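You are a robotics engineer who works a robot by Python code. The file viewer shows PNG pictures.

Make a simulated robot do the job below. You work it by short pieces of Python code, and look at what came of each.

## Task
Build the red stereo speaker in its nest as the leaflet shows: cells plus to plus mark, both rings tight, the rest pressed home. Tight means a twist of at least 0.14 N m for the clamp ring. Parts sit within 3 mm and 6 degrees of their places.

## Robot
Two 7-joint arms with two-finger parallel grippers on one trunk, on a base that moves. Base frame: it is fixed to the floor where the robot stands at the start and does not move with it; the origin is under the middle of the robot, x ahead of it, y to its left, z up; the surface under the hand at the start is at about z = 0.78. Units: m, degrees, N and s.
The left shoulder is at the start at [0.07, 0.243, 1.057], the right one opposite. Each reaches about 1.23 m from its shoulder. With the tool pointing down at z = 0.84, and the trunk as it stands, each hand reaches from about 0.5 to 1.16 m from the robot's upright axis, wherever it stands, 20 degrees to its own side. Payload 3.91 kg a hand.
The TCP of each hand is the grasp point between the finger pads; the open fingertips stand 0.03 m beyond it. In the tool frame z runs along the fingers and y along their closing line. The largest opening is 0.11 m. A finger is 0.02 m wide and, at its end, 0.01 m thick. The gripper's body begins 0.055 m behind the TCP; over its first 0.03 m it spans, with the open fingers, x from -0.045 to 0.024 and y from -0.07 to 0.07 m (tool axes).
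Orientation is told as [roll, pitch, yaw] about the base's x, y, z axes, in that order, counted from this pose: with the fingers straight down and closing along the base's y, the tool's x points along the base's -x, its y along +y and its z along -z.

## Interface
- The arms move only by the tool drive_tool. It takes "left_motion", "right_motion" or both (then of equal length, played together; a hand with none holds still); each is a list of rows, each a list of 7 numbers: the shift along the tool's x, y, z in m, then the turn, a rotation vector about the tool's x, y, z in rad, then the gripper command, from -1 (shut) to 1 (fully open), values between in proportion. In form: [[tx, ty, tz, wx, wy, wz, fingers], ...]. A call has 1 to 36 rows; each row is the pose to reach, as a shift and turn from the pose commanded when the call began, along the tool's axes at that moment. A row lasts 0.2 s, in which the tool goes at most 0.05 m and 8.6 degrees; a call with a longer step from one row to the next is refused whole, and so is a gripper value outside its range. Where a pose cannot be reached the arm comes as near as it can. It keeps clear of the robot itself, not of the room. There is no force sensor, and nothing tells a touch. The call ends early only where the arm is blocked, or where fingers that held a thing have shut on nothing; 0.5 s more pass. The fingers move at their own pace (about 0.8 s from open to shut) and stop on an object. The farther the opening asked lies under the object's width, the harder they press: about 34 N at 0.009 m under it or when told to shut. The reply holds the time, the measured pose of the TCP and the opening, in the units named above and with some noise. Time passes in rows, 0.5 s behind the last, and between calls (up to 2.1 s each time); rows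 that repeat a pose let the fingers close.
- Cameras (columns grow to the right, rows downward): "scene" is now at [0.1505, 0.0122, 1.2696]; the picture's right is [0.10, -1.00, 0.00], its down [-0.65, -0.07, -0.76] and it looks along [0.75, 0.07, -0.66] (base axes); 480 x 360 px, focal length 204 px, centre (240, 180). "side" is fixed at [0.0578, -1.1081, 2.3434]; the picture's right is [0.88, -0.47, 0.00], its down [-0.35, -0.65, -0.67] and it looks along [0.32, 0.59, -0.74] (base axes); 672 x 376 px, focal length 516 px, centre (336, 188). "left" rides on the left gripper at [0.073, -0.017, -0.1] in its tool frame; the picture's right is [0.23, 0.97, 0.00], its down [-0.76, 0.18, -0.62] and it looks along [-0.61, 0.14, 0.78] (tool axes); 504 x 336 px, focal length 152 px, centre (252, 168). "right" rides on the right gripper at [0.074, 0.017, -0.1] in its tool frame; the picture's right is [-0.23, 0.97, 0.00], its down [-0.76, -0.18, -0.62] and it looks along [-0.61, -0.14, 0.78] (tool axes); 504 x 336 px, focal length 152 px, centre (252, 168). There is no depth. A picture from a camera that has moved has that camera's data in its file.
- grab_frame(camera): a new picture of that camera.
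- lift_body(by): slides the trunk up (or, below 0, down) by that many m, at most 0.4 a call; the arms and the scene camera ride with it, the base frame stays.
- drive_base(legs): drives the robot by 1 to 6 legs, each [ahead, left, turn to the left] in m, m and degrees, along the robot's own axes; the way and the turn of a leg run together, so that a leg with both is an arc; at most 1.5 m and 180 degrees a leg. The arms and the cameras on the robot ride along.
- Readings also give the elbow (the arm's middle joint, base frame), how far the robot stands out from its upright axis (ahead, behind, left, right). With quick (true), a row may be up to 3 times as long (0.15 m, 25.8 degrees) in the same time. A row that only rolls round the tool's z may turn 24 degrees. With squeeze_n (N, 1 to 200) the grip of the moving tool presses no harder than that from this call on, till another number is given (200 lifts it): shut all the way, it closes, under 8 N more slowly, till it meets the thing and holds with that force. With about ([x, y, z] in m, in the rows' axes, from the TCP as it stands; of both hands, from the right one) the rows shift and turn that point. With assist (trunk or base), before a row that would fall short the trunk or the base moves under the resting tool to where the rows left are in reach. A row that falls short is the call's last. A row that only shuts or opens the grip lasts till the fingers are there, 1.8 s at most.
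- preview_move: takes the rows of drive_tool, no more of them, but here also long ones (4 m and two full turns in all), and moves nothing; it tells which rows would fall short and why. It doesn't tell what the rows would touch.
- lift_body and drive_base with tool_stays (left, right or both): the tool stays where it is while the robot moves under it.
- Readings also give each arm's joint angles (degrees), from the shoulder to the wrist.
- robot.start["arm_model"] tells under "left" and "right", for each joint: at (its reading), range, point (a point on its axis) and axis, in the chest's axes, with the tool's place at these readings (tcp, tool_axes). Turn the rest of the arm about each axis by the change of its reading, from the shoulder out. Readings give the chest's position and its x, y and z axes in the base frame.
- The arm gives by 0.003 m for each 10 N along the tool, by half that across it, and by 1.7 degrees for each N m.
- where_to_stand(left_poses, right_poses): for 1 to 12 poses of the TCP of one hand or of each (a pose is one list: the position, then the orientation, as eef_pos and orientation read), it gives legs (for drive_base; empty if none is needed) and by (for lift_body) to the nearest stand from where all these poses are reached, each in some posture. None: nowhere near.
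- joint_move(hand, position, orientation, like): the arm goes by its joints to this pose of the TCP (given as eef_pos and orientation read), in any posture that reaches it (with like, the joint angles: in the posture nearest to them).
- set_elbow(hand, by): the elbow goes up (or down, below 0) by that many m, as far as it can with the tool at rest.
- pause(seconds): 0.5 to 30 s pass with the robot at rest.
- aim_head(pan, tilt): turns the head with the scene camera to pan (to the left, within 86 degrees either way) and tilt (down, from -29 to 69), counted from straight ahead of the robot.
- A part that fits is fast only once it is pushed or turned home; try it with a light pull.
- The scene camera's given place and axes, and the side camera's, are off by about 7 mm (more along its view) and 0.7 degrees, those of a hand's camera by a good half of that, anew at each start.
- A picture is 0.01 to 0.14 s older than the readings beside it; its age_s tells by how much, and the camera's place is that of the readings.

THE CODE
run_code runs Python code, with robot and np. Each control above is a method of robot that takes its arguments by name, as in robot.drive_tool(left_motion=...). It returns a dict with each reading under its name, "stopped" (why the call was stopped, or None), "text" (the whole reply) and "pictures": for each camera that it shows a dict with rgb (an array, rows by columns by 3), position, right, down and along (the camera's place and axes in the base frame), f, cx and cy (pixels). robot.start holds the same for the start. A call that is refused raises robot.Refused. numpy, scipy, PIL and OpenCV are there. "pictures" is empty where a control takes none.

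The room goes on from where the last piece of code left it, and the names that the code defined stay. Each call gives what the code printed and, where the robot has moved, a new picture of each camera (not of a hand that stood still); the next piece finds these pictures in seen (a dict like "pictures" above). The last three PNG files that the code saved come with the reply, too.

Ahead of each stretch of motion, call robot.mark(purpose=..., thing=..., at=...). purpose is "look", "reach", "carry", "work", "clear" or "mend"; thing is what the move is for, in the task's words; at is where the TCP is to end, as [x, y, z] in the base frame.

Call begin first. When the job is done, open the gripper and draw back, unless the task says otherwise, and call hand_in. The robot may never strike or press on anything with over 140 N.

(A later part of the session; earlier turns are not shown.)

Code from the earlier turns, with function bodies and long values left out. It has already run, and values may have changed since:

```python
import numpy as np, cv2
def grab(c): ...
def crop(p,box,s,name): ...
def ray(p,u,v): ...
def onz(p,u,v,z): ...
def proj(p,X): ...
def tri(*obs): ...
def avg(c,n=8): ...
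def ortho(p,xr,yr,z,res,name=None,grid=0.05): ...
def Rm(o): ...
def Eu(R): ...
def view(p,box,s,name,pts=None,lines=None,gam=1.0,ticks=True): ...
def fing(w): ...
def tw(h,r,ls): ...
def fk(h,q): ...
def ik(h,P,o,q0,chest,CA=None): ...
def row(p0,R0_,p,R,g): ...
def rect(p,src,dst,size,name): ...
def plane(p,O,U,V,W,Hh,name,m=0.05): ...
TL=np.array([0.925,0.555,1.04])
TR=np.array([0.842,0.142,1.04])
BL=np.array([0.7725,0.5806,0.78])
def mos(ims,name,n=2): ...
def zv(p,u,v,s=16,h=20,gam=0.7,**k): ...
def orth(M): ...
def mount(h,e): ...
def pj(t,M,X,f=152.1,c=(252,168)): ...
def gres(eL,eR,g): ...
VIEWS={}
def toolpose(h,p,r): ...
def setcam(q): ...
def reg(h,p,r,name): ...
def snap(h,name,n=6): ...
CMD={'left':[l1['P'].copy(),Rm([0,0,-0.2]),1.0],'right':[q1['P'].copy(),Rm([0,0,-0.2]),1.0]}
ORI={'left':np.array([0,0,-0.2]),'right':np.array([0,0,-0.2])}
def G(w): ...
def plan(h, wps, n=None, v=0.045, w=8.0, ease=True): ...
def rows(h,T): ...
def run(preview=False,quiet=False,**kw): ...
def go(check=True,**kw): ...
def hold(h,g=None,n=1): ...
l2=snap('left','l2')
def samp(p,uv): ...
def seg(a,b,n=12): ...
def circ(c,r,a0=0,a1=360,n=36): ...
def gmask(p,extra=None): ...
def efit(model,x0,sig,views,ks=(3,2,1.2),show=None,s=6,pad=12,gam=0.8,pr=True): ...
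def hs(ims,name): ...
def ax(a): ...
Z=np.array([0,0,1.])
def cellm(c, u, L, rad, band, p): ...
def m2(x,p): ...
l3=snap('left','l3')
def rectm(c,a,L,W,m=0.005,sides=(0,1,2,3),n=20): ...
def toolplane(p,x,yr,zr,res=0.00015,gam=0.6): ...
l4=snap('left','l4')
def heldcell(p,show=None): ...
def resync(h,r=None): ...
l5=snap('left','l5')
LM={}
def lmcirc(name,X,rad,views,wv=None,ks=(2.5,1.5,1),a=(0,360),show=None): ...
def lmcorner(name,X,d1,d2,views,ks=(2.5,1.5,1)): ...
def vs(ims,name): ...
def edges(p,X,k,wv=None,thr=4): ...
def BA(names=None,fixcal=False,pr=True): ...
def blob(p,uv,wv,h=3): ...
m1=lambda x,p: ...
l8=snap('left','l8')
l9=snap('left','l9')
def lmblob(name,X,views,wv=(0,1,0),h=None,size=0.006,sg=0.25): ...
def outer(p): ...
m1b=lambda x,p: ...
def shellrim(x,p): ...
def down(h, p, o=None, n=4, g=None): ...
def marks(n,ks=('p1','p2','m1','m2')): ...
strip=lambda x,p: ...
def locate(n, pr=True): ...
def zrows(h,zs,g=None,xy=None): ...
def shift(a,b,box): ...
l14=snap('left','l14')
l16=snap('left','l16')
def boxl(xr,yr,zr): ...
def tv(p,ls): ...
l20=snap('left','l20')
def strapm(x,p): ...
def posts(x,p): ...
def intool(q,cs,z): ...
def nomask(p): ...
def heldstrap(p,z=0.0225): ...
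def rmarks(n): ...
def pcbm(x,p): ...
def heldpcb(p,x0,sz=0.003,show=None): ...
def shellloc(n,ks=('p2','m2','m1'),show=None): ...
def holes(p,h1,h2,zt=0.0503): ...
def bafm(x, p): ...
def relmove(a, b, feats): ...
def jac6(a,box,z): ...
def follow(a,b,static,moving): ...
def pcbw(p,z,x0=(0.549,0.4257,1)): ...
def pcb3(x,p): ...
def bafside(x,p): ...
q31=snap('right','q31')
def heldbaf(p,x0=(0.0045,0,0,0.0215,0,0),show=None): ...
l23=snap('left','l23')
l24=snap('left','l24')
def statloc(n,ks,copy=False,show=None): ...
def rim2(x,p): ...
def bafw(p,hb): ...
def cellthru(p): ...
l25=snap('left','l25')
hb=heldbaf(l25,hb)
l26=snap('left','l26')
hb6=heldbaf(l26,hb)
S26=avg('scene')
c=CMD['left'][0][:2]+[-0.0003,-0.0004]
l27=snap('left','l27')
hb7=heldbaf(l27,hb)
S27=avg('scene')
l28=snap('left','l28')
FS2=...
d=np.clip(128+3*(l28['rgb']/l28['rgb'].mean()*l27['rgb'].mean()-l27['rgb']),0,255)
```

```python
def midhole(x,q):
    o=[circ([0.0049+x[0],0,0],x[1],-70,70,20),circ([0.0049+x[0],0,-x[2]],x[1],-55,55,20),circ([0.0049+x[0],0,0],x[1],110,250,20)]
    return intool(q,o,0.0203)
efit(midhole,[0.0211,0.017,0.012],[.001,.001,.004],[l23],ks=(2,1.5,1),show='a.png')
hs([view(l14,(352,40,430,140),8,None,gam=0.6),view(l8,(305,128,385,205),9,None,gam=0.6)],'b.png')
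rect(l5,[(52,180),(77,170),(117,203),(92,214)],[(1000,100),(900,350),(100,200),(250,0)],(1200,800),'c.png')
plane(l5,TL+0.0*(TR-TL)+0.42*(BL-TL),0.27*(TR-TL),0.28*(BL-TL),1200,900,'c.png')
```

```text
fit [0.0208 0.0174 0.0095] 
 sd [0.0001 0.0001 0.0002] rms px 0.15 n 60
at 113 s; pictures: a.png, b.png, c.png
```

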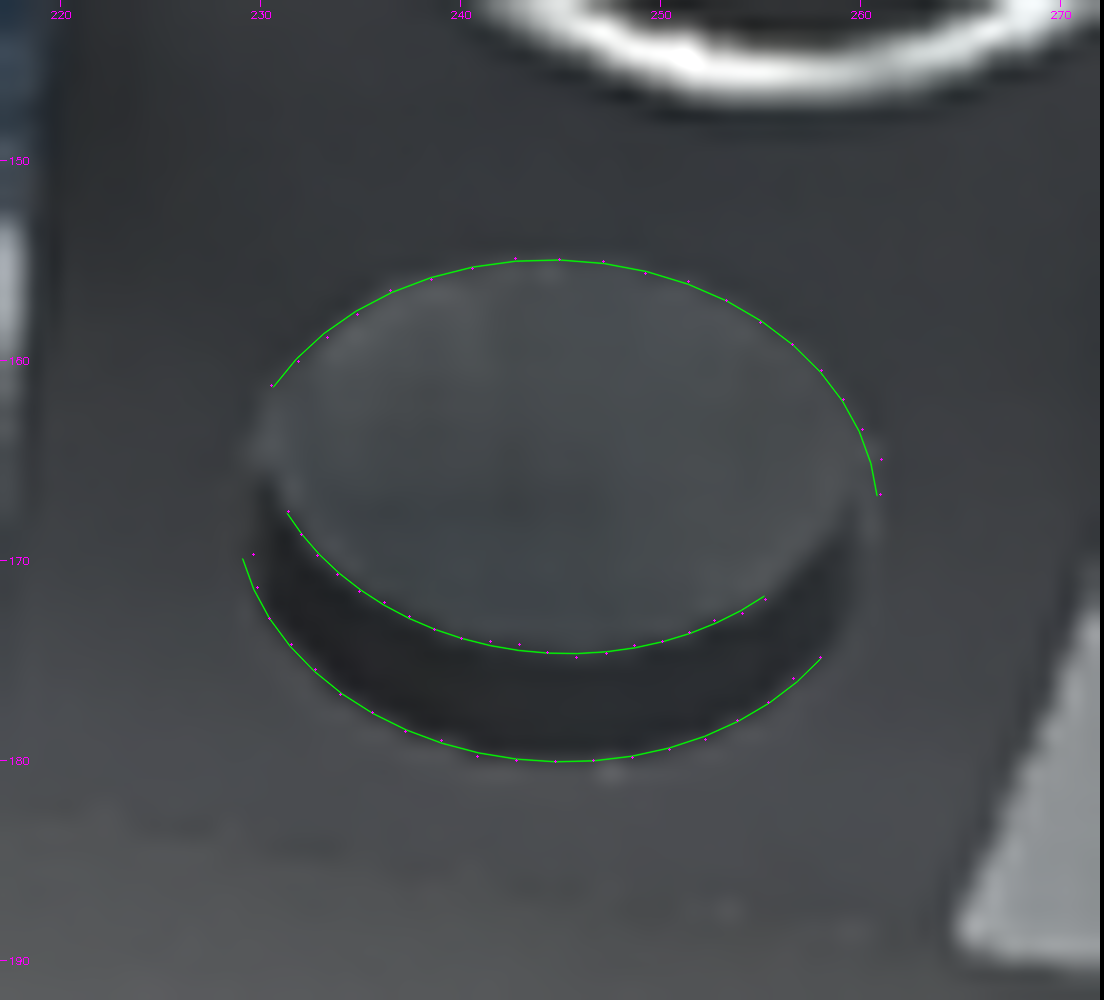

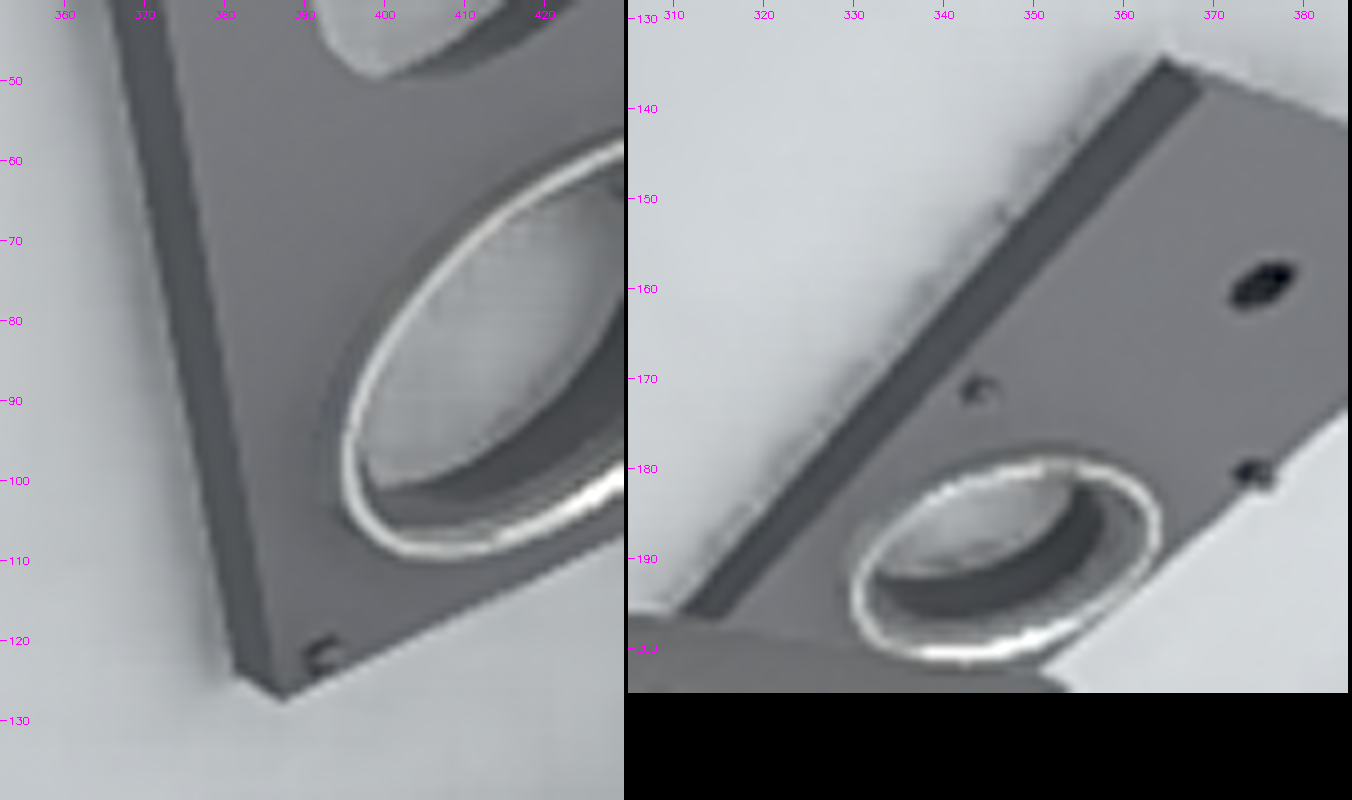

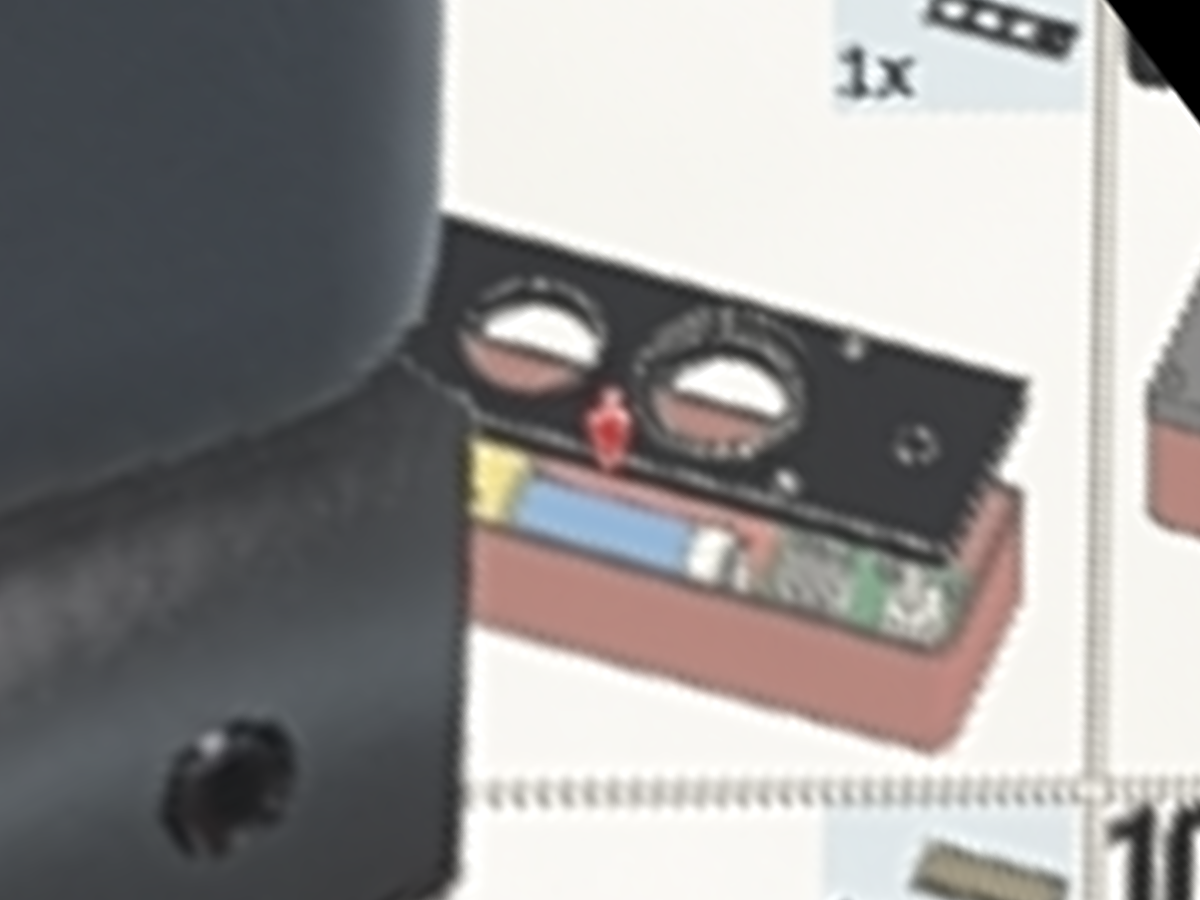

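```python
def line(p,x,y0,y1,z,wv=None,ks=(2,1),a=91):
    m=lambda k,p:[(seg([k[0]-(y0-0.4965)*np.tan(np.radians(k[1]-90)),y0,z],[k[0]-(y1-0.4965)*np.tan(np.radians(k[1]-90)),y1,z],80),wv)]
    return efit(m,[x,a],[.003,2],[p],ks=ks,pr=False)
for n in('q6','q14','q29','q29w','q30'):
    p=VIEWS[n];print(n,'nest near',line(p,0.502,0.38,0.61 if n!='q14' else 0.53,0.787),'far rim',line(p,0.5777,0.40 if n!='q14' else 0.47,0.595,0.8294),'near inner',line(p,0.521,0.40,0.595 if n!='q14' else 0.54,0.8294))
for n in('l9','l10','l16'):
    p=VIEWS[n];y=(0.46,0.6) if n!='l16' else (0.395,0.52);print(n,'nest far',line(p,0.5945,*y,0.787),'far rim',line(p,0.5777,*y,0.8294),'near rim',line(p,0.5187,*y,0.8294))
for n in('l24','l25','l26','l27','l28'):
    p=VIEWS[n];z=p['P'][2]-0.0203;print(n,'nest far',line(p,0.5945,0.385,0.5,0.787),'baffle far',line(p,0.578,0.395,0.53,z,ks=(3,2,1)),'baffle near',line(p,0.518,0.395,0.53,z,ks=(3,2,1)))
def thru(p,show=None):
    def m(x,p):
        o=cellm(np.r_[x[:2],0.803],ax(91)[0],0.064,0.009,0.011,p);u,v=ax(x[4])
        c=np.r_[x[2:4],0.8222]
        return [o[0][0:6],o[1][0:8],o[3],circ(c+v*0.016,0.0024,n=14),seg(c+u*0.009-v*0.011,c+u*0.009+v*0.014,16),seg(c-u*0.009-v*0.011,c-u*0.009+v*0.014,16)]
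    return efit(m,[0.5478,0.4925,0.5472,0.528,91],[.003,.003,.003,.003,0.3],[p],ks=(1.5,1),show=show)
for p in(l25,l27):thru(p,'a.png');print(bafw(p,hb7))
```

```text
q6 nest near [ 0.5013 90.9482] far rim [ 0.5787 91.7628] near inner [ 0.5221 91.3521]
q14 nest near [ 0.5023 90.8071] far rim [ 0.5768 90.8616] near inner [ 0.5208 91.2606]
q29 nest near [ 0.502 90.887] far rim [ 0.5772 90.8731] near inner [ 0.5209 91.5149]
q29w nest near [ 0.5016 90.8834] far rim [ 0.5766 90.8086] near inner [ 0.5214 90.6169]
q30 nest near [ 0.5021 90.9572] far rim [ 0.5779 90.7052] near inner [ 0.5211 91.6684]
l9 nest far [ 0.5931 91.0422] far rim [ 0.5779 90.9593] near rim [ 0.5186 92.3738]
l10 nest far [ 0.5934 90.7894] far rim [ 0.578  90.9126] near rim [ 0.5186 90.7974]
l16 nest far [ 0.5935 90.9029] far rim [ 0.5778 90.8006] near rim [ 0.5189 90.7383]
l24 nest far [ 0.5936 90.8643] baffle far [ 0.5771 91.1117] baffle near [ 0.517  91.0886]
l25 nest far [ 0.5927 91.313 ] baffle far [ 0.5777 91.0014] baffle near [ 0.5176 91.0101]
l26 nest far [ 0.5928 91.2624] baffle far [ 0.5779 91.072 ] baffle near [ 0.5177 91.0692]
l27 nest far [ 0.5928 91.3244] baffle far [ 0.578  91.0696] baffle near [ 0.5178 91.1122]
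l28 nest far [ 0.5923 91.2433] baffle far [ 0.577  90.9881] baffle near [ 0.5168 90.9778]
fit [ 0.5478  0.4933  0.5466  0.5298 90.925 ] 
 sd [0.0001 0.0001 0.0002 0.0001 0.2724] rms px 0.20 n 67
(array([0.5478, 0.496 , 0.8339]), np.float64(90.90772367029153))
fit [ 0.5482  0.4921  0.5474  0.5286 90.9868] 
 sd [0.0001 0.0001 0.0002 0.0001 0.2746] rms px 0.22 n 66
(array([0.5481, 0.4958, 0.8313]), np.float64(90.99060666817877))
at 113 s; pictures: a.png
```

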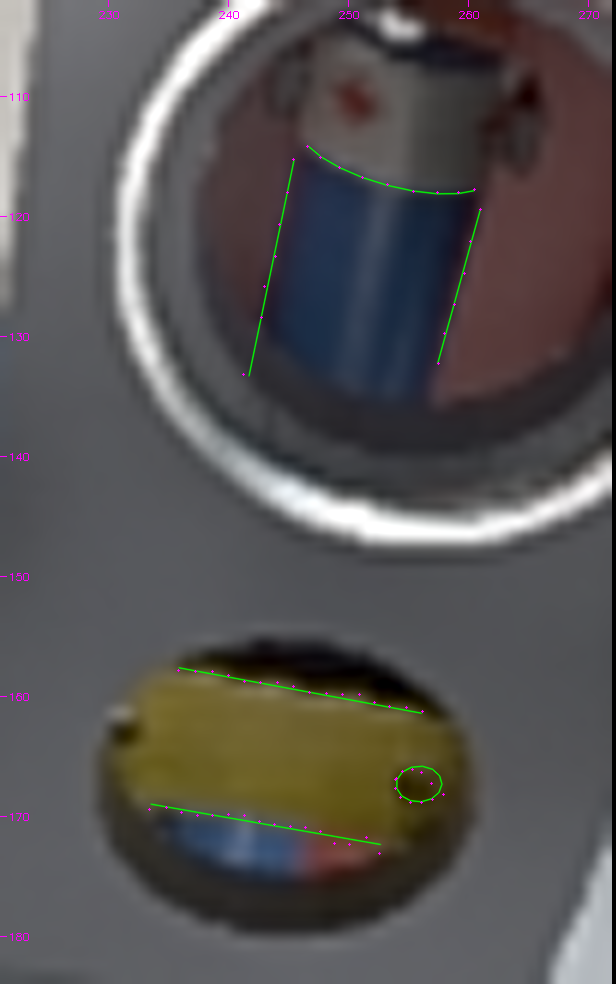

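```python
robot.mark(purpose='work',thing='black baffle',at=[0.548,0.491,0.861])
ORI['left'][2]=90.9
r=go(left=zrows('left',(0.870,0.866,0.863,0.860,0.855,0.850,0.846,0.844)),check=False,squeeze_n=200)
l29=snap('left','l29');hb9=heldbaf(l29,hb);statloc('l29',('t1','BL'));print(bafw(l29,hb9));thru(l29)
FH2=[((243,103,266,122),0.808),((234,159,256,174),0.82),((274,38,283,49),0.85)]
follow(l27,l29,FS2,FH2)
```

```text
left t 115.0 pos [0.5496, 0.4913, 0.8626] err mm [ 0.9 -0.7 18.6] ori [0.7, -0.2, 91.0] w 0.0596 q [-24.7, 131.3, 7.8, 135.4, 105.5, -49.7, 142.7] elbow [0.286, 0.7763, 1.3709] chest z 1.0571
l29 read [0.5496 0.4913 0.8626] cam [0.5487 0.4922 0.8631] cmd [0.5487 0.492  0.844 ] | ori [0.7, -0.2, 91.0] [ 0.73 -0.15 90.94] [ 0.   0.  90.9] w 0.0596
fit [ 0.0048 -0.0001 -0.1385  0.0201 -0.1776  0.6563] 
 sd [0.     0.0001 0.0658 0.0002 0.2027 0.329 ] rms px 0.22 n 117
l29 P [0.5486 0.4919 0.8628] -cmd [-0.1 -0.1 18.8] ori [ 0.75 -0.18 90.96] res 2.4
(array([0.5482, 0.4968, 0.8307]), np.float64(90.82580579539362))
fit [ 0.548   0.4933  0.5475  0.5296 90.9216] 
 sd [0.0001 0.0001 0.0002 0.0001 0.2728] rms px 0.21 n 67
hand moved (mm, deg) [ 0.01  0.13 -0.88 -0.18  0.75 -0.14] res 0.16
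    [0.549 0.467 0.808] seen [-0.27  0.27] if at rest [-0.7   0.13]
    [0.545 0.532 0.82 ] seen [-0.36  0.22] if at rest [-0.38  0.4 ]
    [0.55  0.409 0.85 ] seen [0.4  0.09] if at rest [-0.35 -0.36]
at 115 s; pictures: scene, side
```

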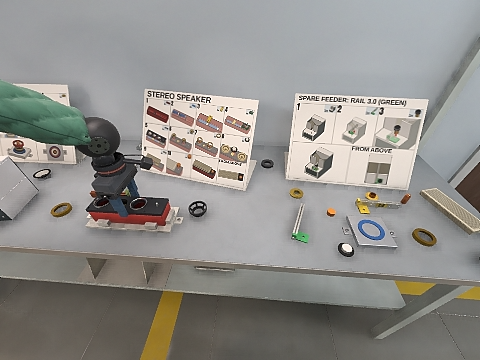

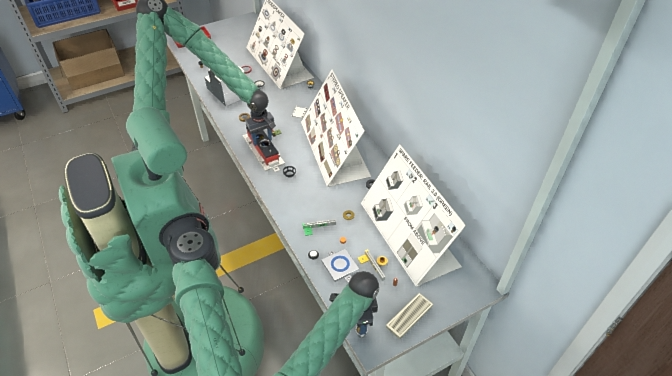

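```python
robot.mark(purpose='work',thing='black baffle',at=[0.548,0.491,0.865])
T=np.vstack([zrows('left',(0.853,0.861)),zrows('left',(0.861,),G(0.066))])
r=go(left=T,check=False)
T=np.vstack([zrows('left',(0.8655,)),zrows('left',(0.8655,),-1)])
r=go(left=T,check=False,squeeze_n=30)
l30=snap('left','l30');hb0=heldbaf(l30,hb+[0,0,0,0.0025,0,0]);statloc('l30',('t1','BL'));print(bafw(l30,hb0),'top z',l30['P'][2]-hb0[3]);thru(l30)
```

```text
left t 116.3 pos [0.5484, 0.4918, 0.8608] err mm [-0.3 -0.2 -0.2] ori [0.0, -0.3, 91.0] w 0.0663 q [-24.0, 131.3, 7.3, 136.2, 104.1, -49.1, 143.9] elbow [0.2838, 0.7759, 1.3742] chest z 1.0575
left t 117.2 pos [0.5493, 0.4913, 0.8646] err mm [ 0.6 -0.7 -0.9] ori [0.1, -0.3, 90.9] w 0.0594 q [-23.5, 131.3, 7.4, 136.1, 104.7, -49.6, 143.5] elbow [0.2777, 0.7737, 1.3742] chest z 1.0576
l30 read [0.5493 0.4913 0.8646] cam [0.5486 0.4929 0.8656] cmd [0.5487 0.492  0.8655] | ori [0.1, -0.3, 90.9] [ 0.08 -0.28 90.83] [ 0.   0.  90.9] w 0.0594
fit [ 0.0039 -0.0001 -0.1095  0.0215  0.0134  0.7276] 
 sd [0.0001 0.0001 0.0682 0.0002 0.2053 0.3348] rms px 0.20 n 116
l30 P [0.5487 0.4927 0.8655] -cmd [-0.   0.7 -0. ] ori [ 0.08 -0.32 90.87] res 2.9
(array([0.5487, 0.4967, 0.832 ]), np.float64(90.7653937298454)) top z 0.843975891180146
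fit [ 0.5482  0.4935  0.5476  0.53   90.7993] 
 sd [0.0001 0.0001 0.0002 0.0001 0.2725] rms px 0.20 n 67
at 117 s; pictures: scene, side
```

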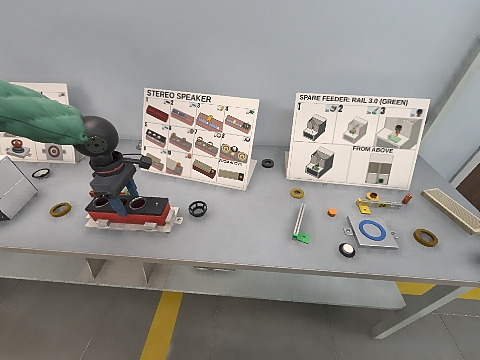

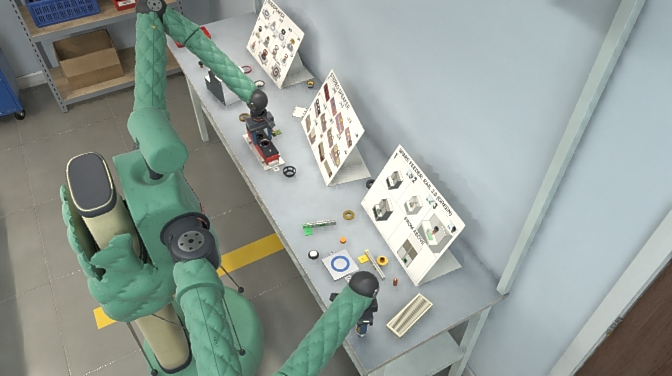

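```python
robot.mark(purpose='work',thing='black baffle',at=[0.5485,0.492,0.863])
r=go(left=zrows('left',(0.862,0.858,0.854,0.8515)),check=False)
l31=snap('left','l31');hb1=heldbaf(l31,hb0);statloc('l31',('t1','BL'));print(bafw(l31,hb1),'top z',l31['P'][2]-hb1[3]);thru(l31)
follow(l30,l31,FS2,FH2)
r=go(left=zrows('left',(0.860,0.865,0.867)),check=False)
l32=snap('left','l32');follow(l31,l32,FS2,FH2)
d=np.clip(128+3*(l32['rgb']/l32['rgb'].mean()*l31['rgb'].mean()-l31['rgb']),0,255);crop(d,(140,0,360,200),5,'b.png')
```

```text
left t 118.3 pos [0.5483, 0.4909, 0.8643] err mm [-0.4 -1.1 12.8] ori [0.0, -0.7, 90.9] w 0.0594 q [-24.2, 131.5, 7.5, 135.9, 104.4, -49.5, 143.7] elbow [0.2824, 0.7773, 1.3759] chest z 1.0583
l31 read [0.5483 0.4909 0.8643] cam [0.5494 0.492  0.8635] cmd [0.5487 0.492  0.8515] | ori [0.0, -0.7, 90.9] [ 0.02 -0.57 90.86] [ 0.   0.  90.9] w 0.0594
fit [ 0.0039 -0.0002 -0.1839  0.0211  0.1991  0.5464] 
 sd [0.0001 0.0001 0.0701 0.0003 0.2101 0.3302] rms px 0.21 n 114
l31 P [0.5485 0.4917 0.8638] -cmd [-0.2 -0.3 12.3] ori [ 0.02 -0.64 90.92] res 1.1
(array([0.5486, 0.4959, 0.8307]), np.float64(90.74047167682474)) top z 0.8426560185387895
fit [ 0.5486  0.4924  0.5476  0.5288 91.0231] 
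 sd [0.0001 0.0001 0.0002 0.0001 0.272 ] rms px 0.20 n 68
hand moved (mm, deg) [-0.26 -0.8  -0.97  0.42  0.09  0.05] res 0.14
    [0.549 0.47  0.808] seen [-0.4  -0.18] if at rest [-0.36  0.64]
    [0.545 0.536 0.82 ] seen [-0.03  0.11] if at rest [-0.37  0.54]
    [0.55  0.411 0.85 ] seen [-0.19 -0.06] if at rest [-0.33  1.24]
left t 119.0 pos [0.5488, 0.4908, 0.8647] err mm [ 0.1 -1.2 -2.3] ori [0.6, -0.6, 90.9] w 0.0594 q [-23.8, 131.5, 7.6, 136.0, 105.0, -50.0, 143.4] elbow [0.283, 0.7736, 1.3747] chest z 1.0575
l32 read [0.5488 0.4908 0.8647] cam [0.5498 0.4916 0.8643] cmd [0.5487 0.492  0.867 ] | ori [0.6, -0.6, 90.9] [ 0.44 -0.51 90.92] [ 0.   0.  90.9] w 0.0594
hand moved (mm, deg) [ 0.49  0.16  0.13 -0.06  0.43 -0.03] res 0.12
    [0.549 0.468 0.808] seen [0.12 0.05] if at rest [ 0.08 -0.13]
    [0.545 0.534 0.82 ] seen [-0.02 -0.  ] if at rest [ 0.17 -0.1 ]
    [0.55 0.41 0.85] seen [-0.01  0.01] if at rest [ 0.56 -0.12]
at 119 s; pictures: scene, side, b.png
```

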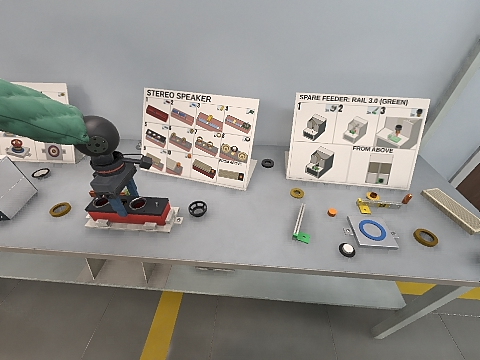

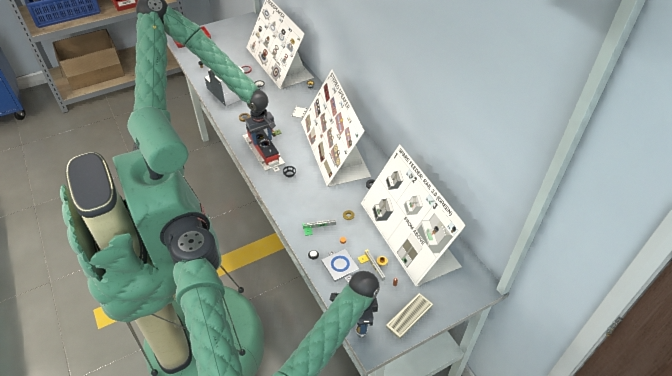

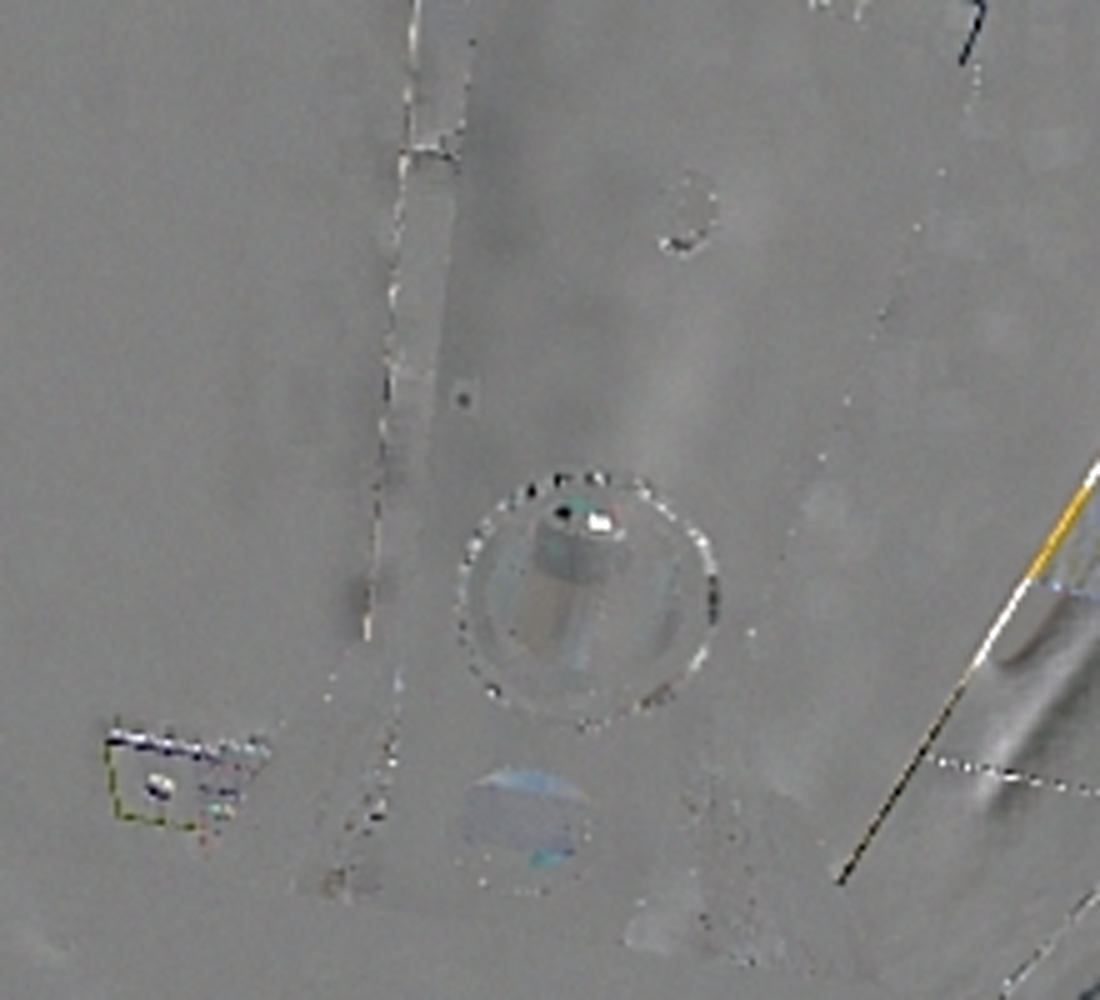

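```python
robot.mark(purpose='work',thing='black baffle',at=[0.5485,0.492,0.867])
r=go(left=zrows('left',(0.869,)),check=False)
l33=snap('left','l33');follow(l31,l33,FS2,FH2)
def cyl(c,rad,z0,z1,p,n=8):
    d=p['position'][:2]-np.array(c[:2]);D=np.linalg.norm(d);a=np.arctan2(d[1],d[0]);b=np.arccos(min(1,rad/D))
    return [seg([c[0]+rad*np.cos(a+s*b),c[1]+rad*np.sin(a+s*b),z0],[c[0]+rad*np.cos(a+s*b),c[1]+rad*np.sin(a+s*b),z1],n) for s in(-1,1)],np.degrees(a)
def drvm(x,p):
    c=x[:3];_,a=cyl(c,x[4],0,1,p)
    return [(circ(c,x[3],a+70,a+290),[.33,.33,.33]),circ(c-Z*x[5],x[4],a-45,a+45,16),circ(c-Z*x[6],x[7],a-60,a+60,16)]
xd=efit(drvm,[0.9268,0.8009,0.808,0.0165,0.02,0.01,0.022,0.0155],[.004,.004,.004,.001,.0003,.003,.003,.002],[l2,l3,l4,l14,l9,l16,l24],ks=(3,2,1),show='a.png')
xdr=efit(lambda x,p:[(circ(x[:3],xd[3]),[.33,.33,.33]),circ(x[:3],x[3],100,220,20)],[0.495,-0.462,xd[2],0.02],[.005,.005,1e-5,.002],[q31],ks=(4,2,1),show='b.png')
print('loud edge',onz(l20,282,157,0.783),onz(l14,458,165,0.783),LM['lb']['X'])
```

```text
left t 119.6 pos [0.5483, 0.4916, 0.8659] err mm [-0.4 -0.4 -3.1] ori [0.4, -0.4, 90.8] w 0.0594 q [-23.6, 131.4, 7.6, 136.1, 105.1, -50.0, 143.4] elbow [0.2833, 0.7778, 1.3741] chest z 1.0579
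l33 read [0.5483 0.4916 0.8659] cam [0.5483 0.4927 0.8655] cmd [0.5487 0.492  0.869 ] | ori [0.4, -0.4, 90.8] [ 0.34 -0.37 90.89] [ 0.   0.  90.9] w 0.0594
hand moved (mm, deg) [ 0.25  0.74  0.93 -0.37  0.24 -0.07] res 0.19
    [0.549 0.468 0.808] seen [0.08 0.07] if at rest [ 0.06 -0.7 ]
    [0.545 0.534 0.82 ] seen [0.02 0.02] if at rest [ 0.19 -0.59]
    [0.55 0.41 0.85] seen [-0.06 -0.02] if at rest [ 0.17 -1.26]
fit [0.9282 0.8023 0.809  0.0172 0.0196 0.0101 0.0214 0.015 ] 
 sd [0.0002 0.0001 0.0001 0.     0.0002 0.0002 0.0002 0.0002] rms px 0.26 n 444
fit [ 0.4961 -0.4585  0.809   0.0171] 
 sd [0.0001 0.0001 0.     0.0001] rms px 0.15 n 56
loud edge [0.7852 0.8627 0.783 ] [0.9789 0.8689 0.783 ] [0.9779 0.8658 0.7832]
at 120 s; pictures: scene, side, a.png, b.png
```

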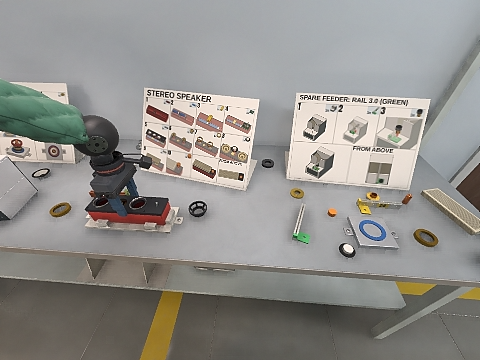

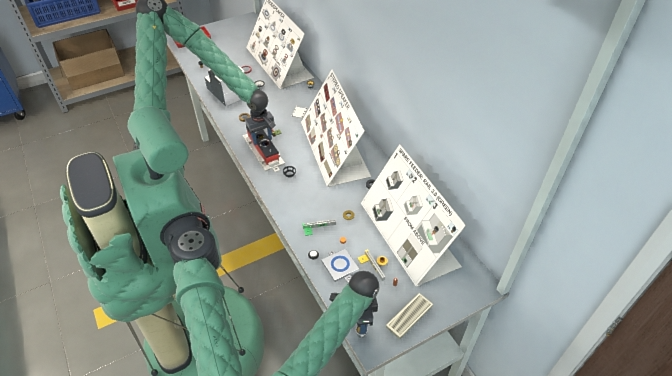

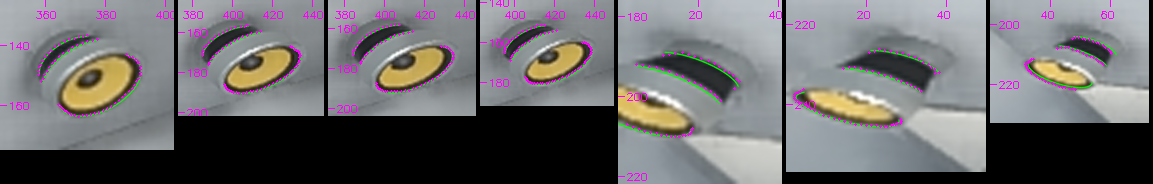

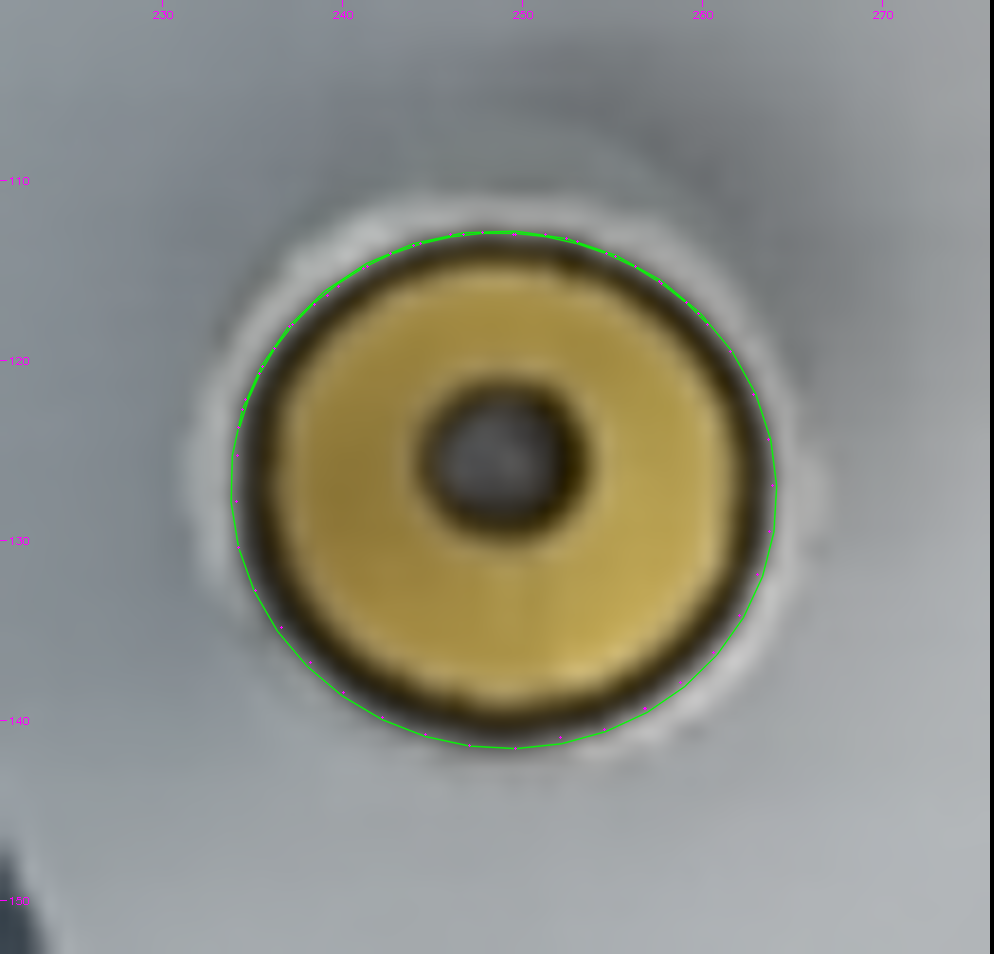

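```python
print('wall',onz(l2,315,193,0.78),onz(l2,480,128,0.78),onz(l3,380,204,0.78))
robot.mark(purpose='clear',thing='black baffle',at=[0.5485,0.492,0.90])
T=np.vstack([zrows('left',(0.8635,)),zrows('left',(0.8635,),G(0.072))])
r=go(left=T,check=False,squeeze_n=12)
assert r['left_width']>0.066
robot.mark(purpose='reach',thing='drivers',at=[0.496,-0.4585,0.8325])
c=CMD['left'][0]
TL_=plan('left',[(c+[0,0,0.035],None,None),([0.62,0.60,0.925],88,None),([0.86,0.775,0.905],85,G(0.054)),([0.92,0.795,0.868],85,None)])
TR_=plan('right',[([0.4975,-0.4585,0.852],None,None),([0.4975,-0.4585,0.8345],None,None)],n=6)
TR_=np.vstack([hold('right',n=len(TL_)-8),TR_])
r=go(left=TL_,right=TR_)
l34=snap('left','l34');q32=snap('right','q32')
def drv(p,c,sz=0.003,show=None): return efit(lambda x,p:[(circ(x,0.0171,n=60),[.33,.33,.33])],c,[.005,.005,sz],[p],ks=(4,2,1),show=show)
dR=drv(q32,[0.4961,-0.4585,0.809],show='a.png');print('in tool',q32['R'].T@(dR-q32['P']),dR-q32['P'])
dL=drv(l34,[0.9282,0.8023,0.809],show='b.png')
```

```text
wall [1.0037 0.7043 0.78  ] [0.9812 0.9509 0.78  ] [1.0086 0.7833 0.78  ]
left t 120.3 pos [0.5479, 0.4908, 0.8627] err mm [-0.8 -1.2 -0.8] ori [0.2, 0.1, 90.9] w 0.0726 q [-23.9, 131.1, 7.5, 136.1, 104.6, -49.4, 143.6] elbow [0.2837, 0.7747, 1.3706] chest z 1.058
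14 rows: every row is in reach
left t 123.7 pos [0.9174, 0.7929, 0.8672] err mm [-2.6 -2.1 -0.8] ori [0.3, -0.1, 85.0] w 0.0533 q [-57.6, 133.2, 26.1, 66.0, 128.4, -67.1, 83.9] elbow [0.4415, 0.7544, 1.236] chest z 1.0587
right t 123.7 pos [0.4923, -0.4604, 0.8368] err mm [-5.2 -1.9  2.3] ori [-0.2, 0.1, -20.0] w 0.0543 q [85.5, 101.6, -89.7, 128.3, -92.1, 86.1, -133.4] elbow [0.0279, -0.6477, 1.0647] chest z 1.0587
l34 read [0.9174 0.7929 0.8672] cam [0.9173 0.7941 0.8677] cmd [0.92  0.795 0.868] | ori [0.3, -0.1, 85.0] [ 0.26 -0.1  85.07] [ 0.  0. 85.] w 0.0533
q32 read [ 0.4923 -0.4604  0.8368] cam [ 0.4933 -0.4603  0.8376] cmd [ 0.4975 -0.4585  0.8345] | ori [-0.2, 0.1, -20.0] [ -0.19   0.19 -20.13] [  0.   0. -20.] w 0.0543
fit [ 0.4961 -0.4582  0.8099] 
 sd [0.0002 0.0001 0.0003] rms px 0.12 n 60
in tool [-0.0024  0.0033  0.0272] [ 0.0033  0.0022 -0.0272]
fit [0.928  0.8033 0.8093] 
 sd [0.0001 0.0003 0.0006] rms px 0.07 n 50
at 124 s; pictures: scene, right, left, side, a.png, b.png
```

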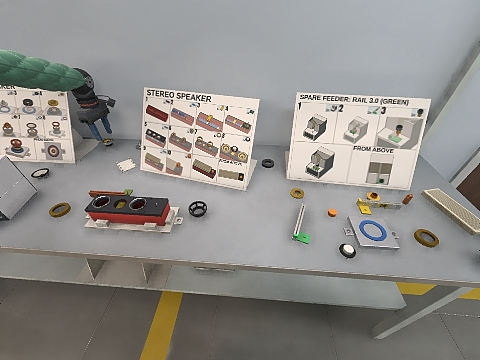

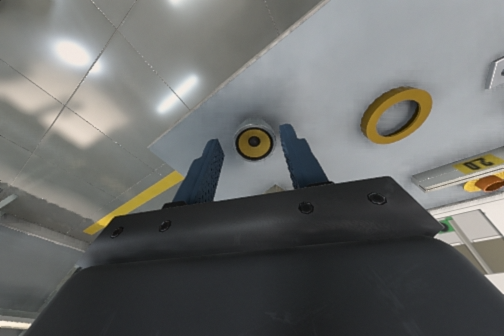

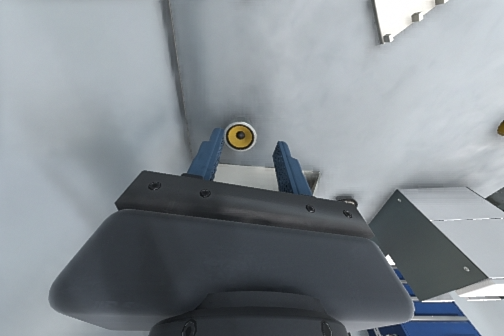

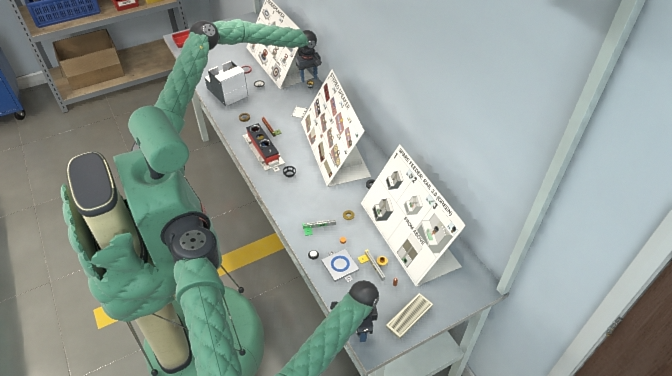

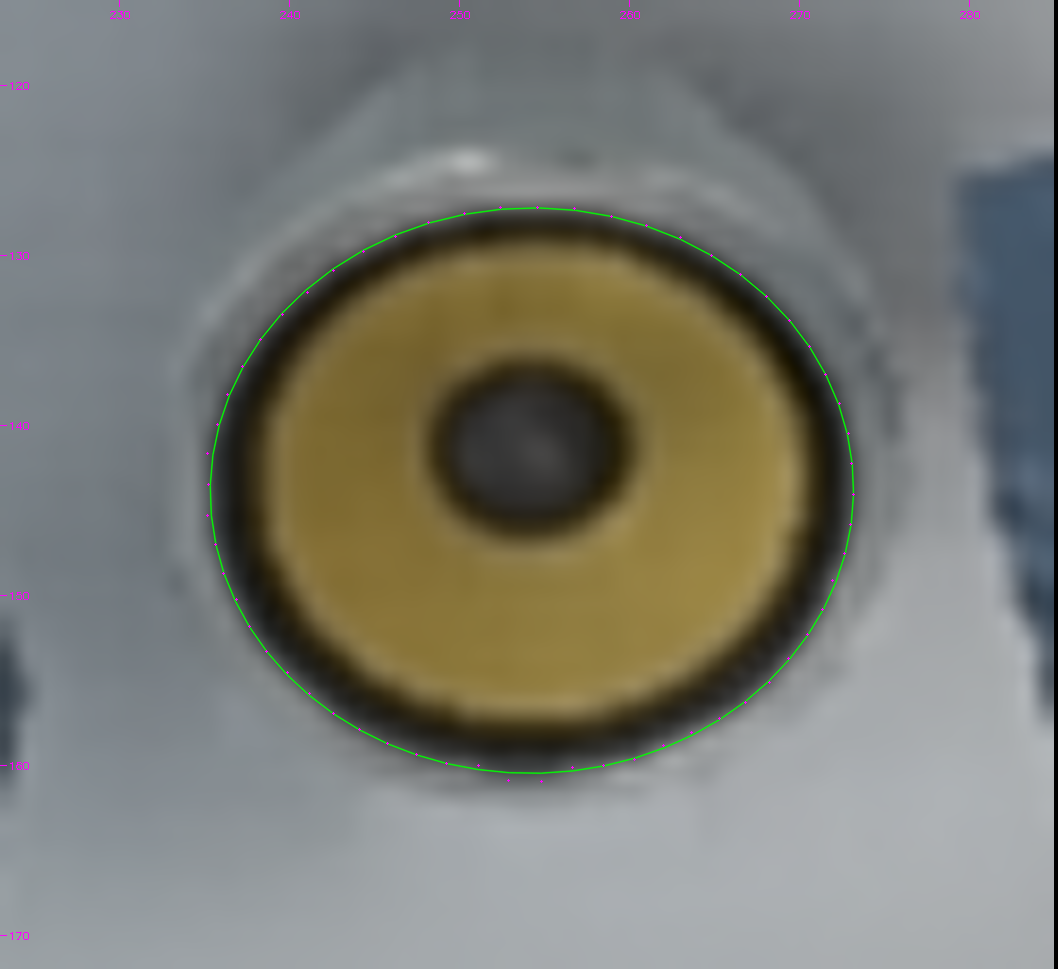

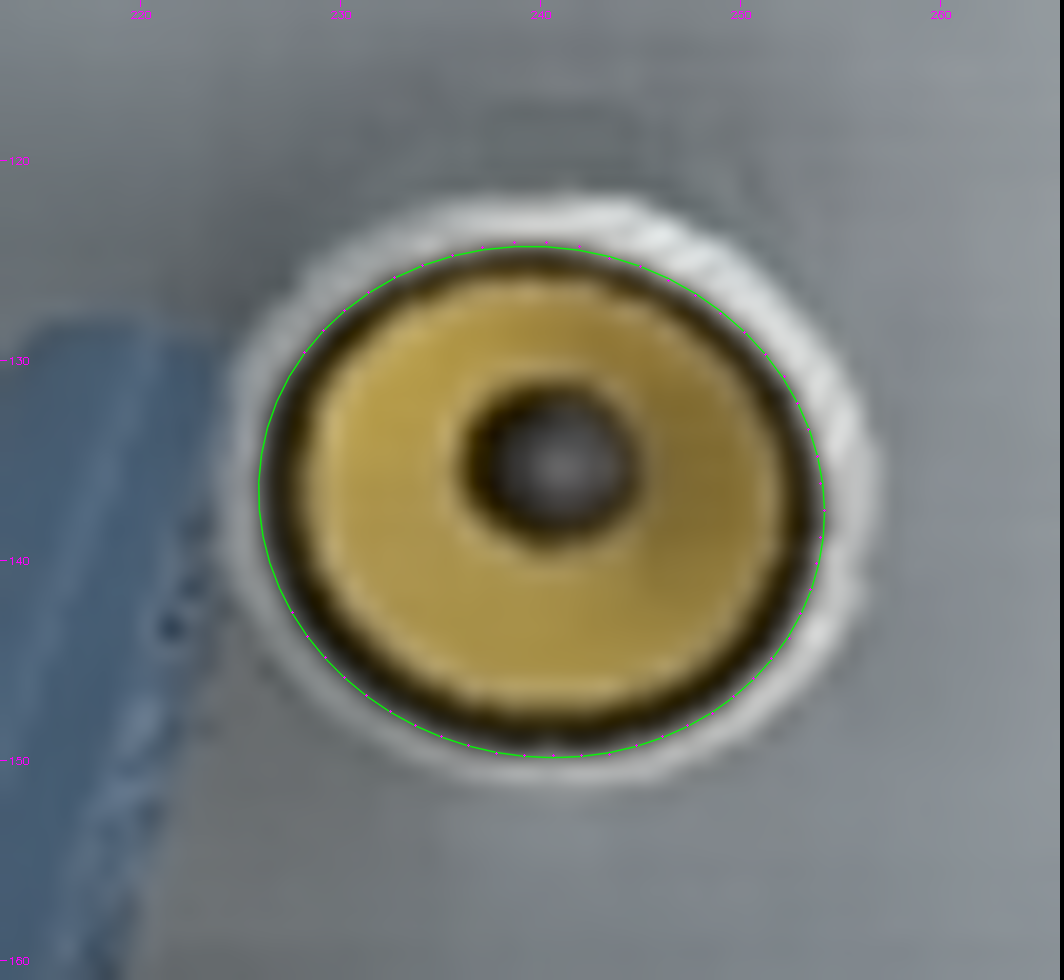

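```python
robot.mark(purpose='reach',thing='drivers',at=[0.4961,-0.4582,0.832])
TR_=down('right',CMD['right'][0]+[0.0028,0.002,-0.0045],n=3,g=G(0.048));TR_=np.vstack([TR_,TR_[-1:]]);TR_[-1,6]=-1
TL_=plan('left',[([0.929,0.8035,0.85],None,None),([0.9295,0.804,0.8335],None,None)],n=3,ease=False)
r=go(left=TL_,right=TR_,squeeze_n=12)
l35=snap('left','l35');q33=snap('right','q33')
dR=drv(q33,dR);hR=q33['R'].T@(dR-q33['P']);print('R in tool',hR)
dL=drv(l35,dL);print('L',dL-l35['P'])
assert 0.037<r['right_width']<0.042 and hR[2]<0.0245
robot.mark(purpose='carry',thing='right driver',at=[0.549,0.464,0.868])
r=go(right=plan('right',[(CMD['right'][0]+[0.001,0.003,0.022],None,None)],n=2),check=False)
q34=snap('right','q34');print(q34['R'].T@(drv(q34,q34['P']+q34['R']@hR)-q34['P']))
```

```text
4 rows: every row is in reach
left t 126.6 pos [0.9284, 0.8021, 0.8335] err mm [-1.1 -1.9  0. ] ori [0.2, -0.1, 85.1] w 0.0533 q [-61.6, 134.3, 26.1, 62.7, 130.3, -65.3, 81.9] elbow [0.4603, 0.747, 1.2175] chest z 1.0586
right t 126.6 pos [0.4984, -0.4596, 0.8307] err mm [-1.9 -3.1  0.7] ori [0.1, 0.1, -20.1] w 0.0389 q [85.0, 101.1, -89.9, 127.9, -92.3, 85.3, -133.2] elbow [0.0305, -0.6488, 1.0681] chest z 1.0586
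l35 read [0.9284 0.8021 0.8335] cam [0.9283 0.8013 0.8337] cmd [0.9295 0.804  0.8335] | ori [0.2, -0.1, 85.1] [ 0.22  0.09 85.02] [ 0.  0. 85.] w 0.0533
q33 read [ 0.4984 -0.4596  0.8307] cam [ 0.4979 -0.4602  0.8328] cmd [ 0.5003 -0.4565  0.83  ] | ori [0.1, 0.1, -20.1] [  0.04   0.23 -20.16] [  0.   0. -20.] w 0.0389
fit [ 0.4963 -0.4593  0.8095] 
 sd [0.0002 0.0001 0.0003] rms px 0.09 n 50
R in tool [ 0.0019 -0.0001  0.0223]
fit [0.9278 0.8028 0.8098] 
 sd [0.0001 0.0002 0.0004] rms px 0.08 n 60
L [-0.0006  0.0011 -0.0238]
right t 127.4 pos [0.4981, -0.4545, 0.8538] err mm [-3.2 -1.   1.8] ori [0.1, 0.1, -20.1] w 0.0389 q [87.7, 101.0, -89.2, 128.3, -90.6, 88.2, -132.7] elbow [0.0309, -0.647, 1.0589] chest z 1.0572
q34 read [ 0.4981 -0.4545  0.8538] cam [ 0.4987 -0.4532  0.8556] cmd [ 0.5013 -0.4535  0.852 ] | ori [0.1, 0.1, -20.1] [  0.13   0.2  -20.17] [  0.   0. -20.] w 0.0389
fit [ 0.4966 -0.4532  0.8324] 
 sd [0.0002 0.0001 0.0003] rms px 0.11 n 50
[ 0.0018 -0.0001  0.0223]
at 127 s; pictures: scene, right, left, side
```

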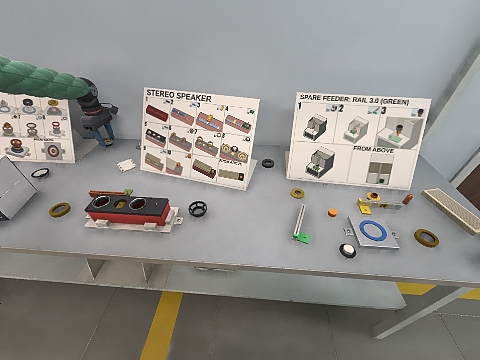

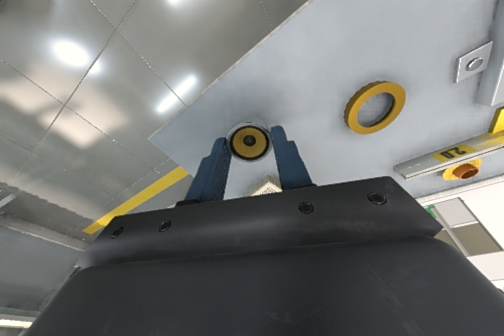

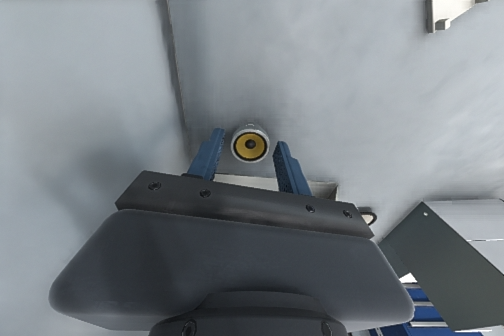

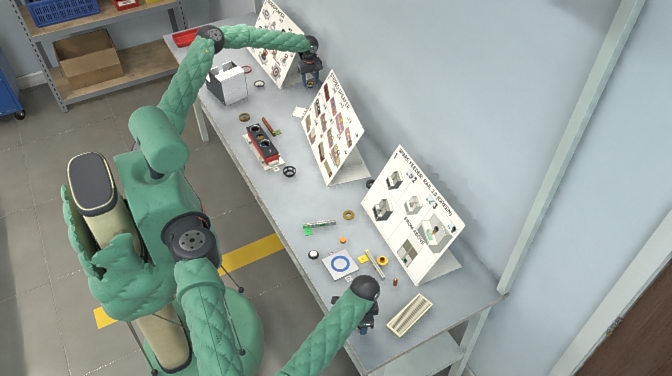

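```python
robot.mark(purpose='carry',thing='right driver',at=[0.5508,0.4637,0.905])
TR_=plan('right',[([0.51,-0.38,0.915],-16,None),([0.545,0.33,0.93],0,None),([0.552,0.4645,0.909],0,None)],v=0.048);TR_=np.vstack([TR_,TR_[-1:]-[0,0,0.003,0,0,0,0]])
TL_=plan('left',[(CMD['left'][0]+[-0.0005,0.0008,-0.0013],None,G(0.046))],n=1);TL_=np.vstack([TL_,TL_,TL_]);TL_[2,6]=-1
r=go(left=TL_,right=TR_,squeeze_n=12)
q35=snap('right','q35');l36=snap('left','l36')
dL=drv(l36,dL);hL=l36['R'].T@(dL-l36['P']);print('L in tool',hL)
def heldmask(p,c,rad,z0,z1):
    p['mask']=gmask(p,[np.vstack([circ([c[0],c[1],z],rad) for z in(z0,z1)])@p['R'].T+p['P']])
heldmask(q35,hR,0.0205,hR[2],hR[2]+0.03)
BAF=np.array([0.5483,0.496,0.8425,90.9])
def baf(ps,show=None,sz=0.003,cols=(0,1),ks=(2.5,1.5,1)):
    def m(x,p):
        o=bafm(np.r_[x,0.2151,0.0602,-0.0321,0.0743,0.0042,0.0215],p);return o[:-2]+[o[-2+i] for i in cols]
    return efit(m,BAF,[.003,.003,sz,1],ps,ks=ks,show=show)
b=baf([q35],'a.png')
def spot(b,a): return b[:3]+ax(b[3])[0]*a
print('collar',spot(b,-0.0321),'driver bottom',q35['P']+q35['R']@(hR+[0,0,0.03]))
```

```text
23 rows: every row is in reach
left t 133.0 pos [0.928, 0.8033, 0.8316] err mm [-1.  -1.5 -0.6] ori [0.2, -0.2, 85.0] w 0.0392 q [-60.2, 134.2, 25.6, 64.1, 129.5, -65.1, 82.8] elbow [0.4555, 0.75, 1.2162] chest z 1.0547
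right t 133.0 pos [0.552, 0.4638, 0.9053] err mm [ 0.  -0.7 -0.7] ori [-0.1, 0.0, 0.1] w 0.0389 q [94.0, -4.6, -88.2, 100.4, -86.3, 90.6, -75.2] elbow [0.6341, -0.0305, 1.0953] chest z 1.0547
q35 read [0.552  0.4638 0.9053] cam [0.5529 0.4649 0.907 ] cmd [0.552  0.4645 0.906 ] | ori [-0.1, 0.0, 0.1] [-0.17  0.12  0.01] [0. 0. 0.] w 0.0389
l36 read [0.928  0.8033 0.8316] cam [0.9277 0.8042 0.8311] cmd [0.929  0.8048 0.8322] | ori [0.2, -0.2, 85.0] [ 0.17 -0.18 84.97] [ 0.  0. 85.] w 0.0392
fit [0.9278 0.804  0.8084] 
 sd [0.0001 0.0002 0.0004] rms px 0.11 n 53
L in tool [-0.0002 -0.      0.0229]
fit [ 0.549   0.4947  0.8418 91.0766] 
 sd [0.0001 0.0001 0.0001 0.0905] rms px 0.24 n 91
collar [0.5497 0.4627 0.8418] driver bottom [0.5505 0.4642 0.8539]
at 133 s; pictures: scene, right, left, side, a.png
```

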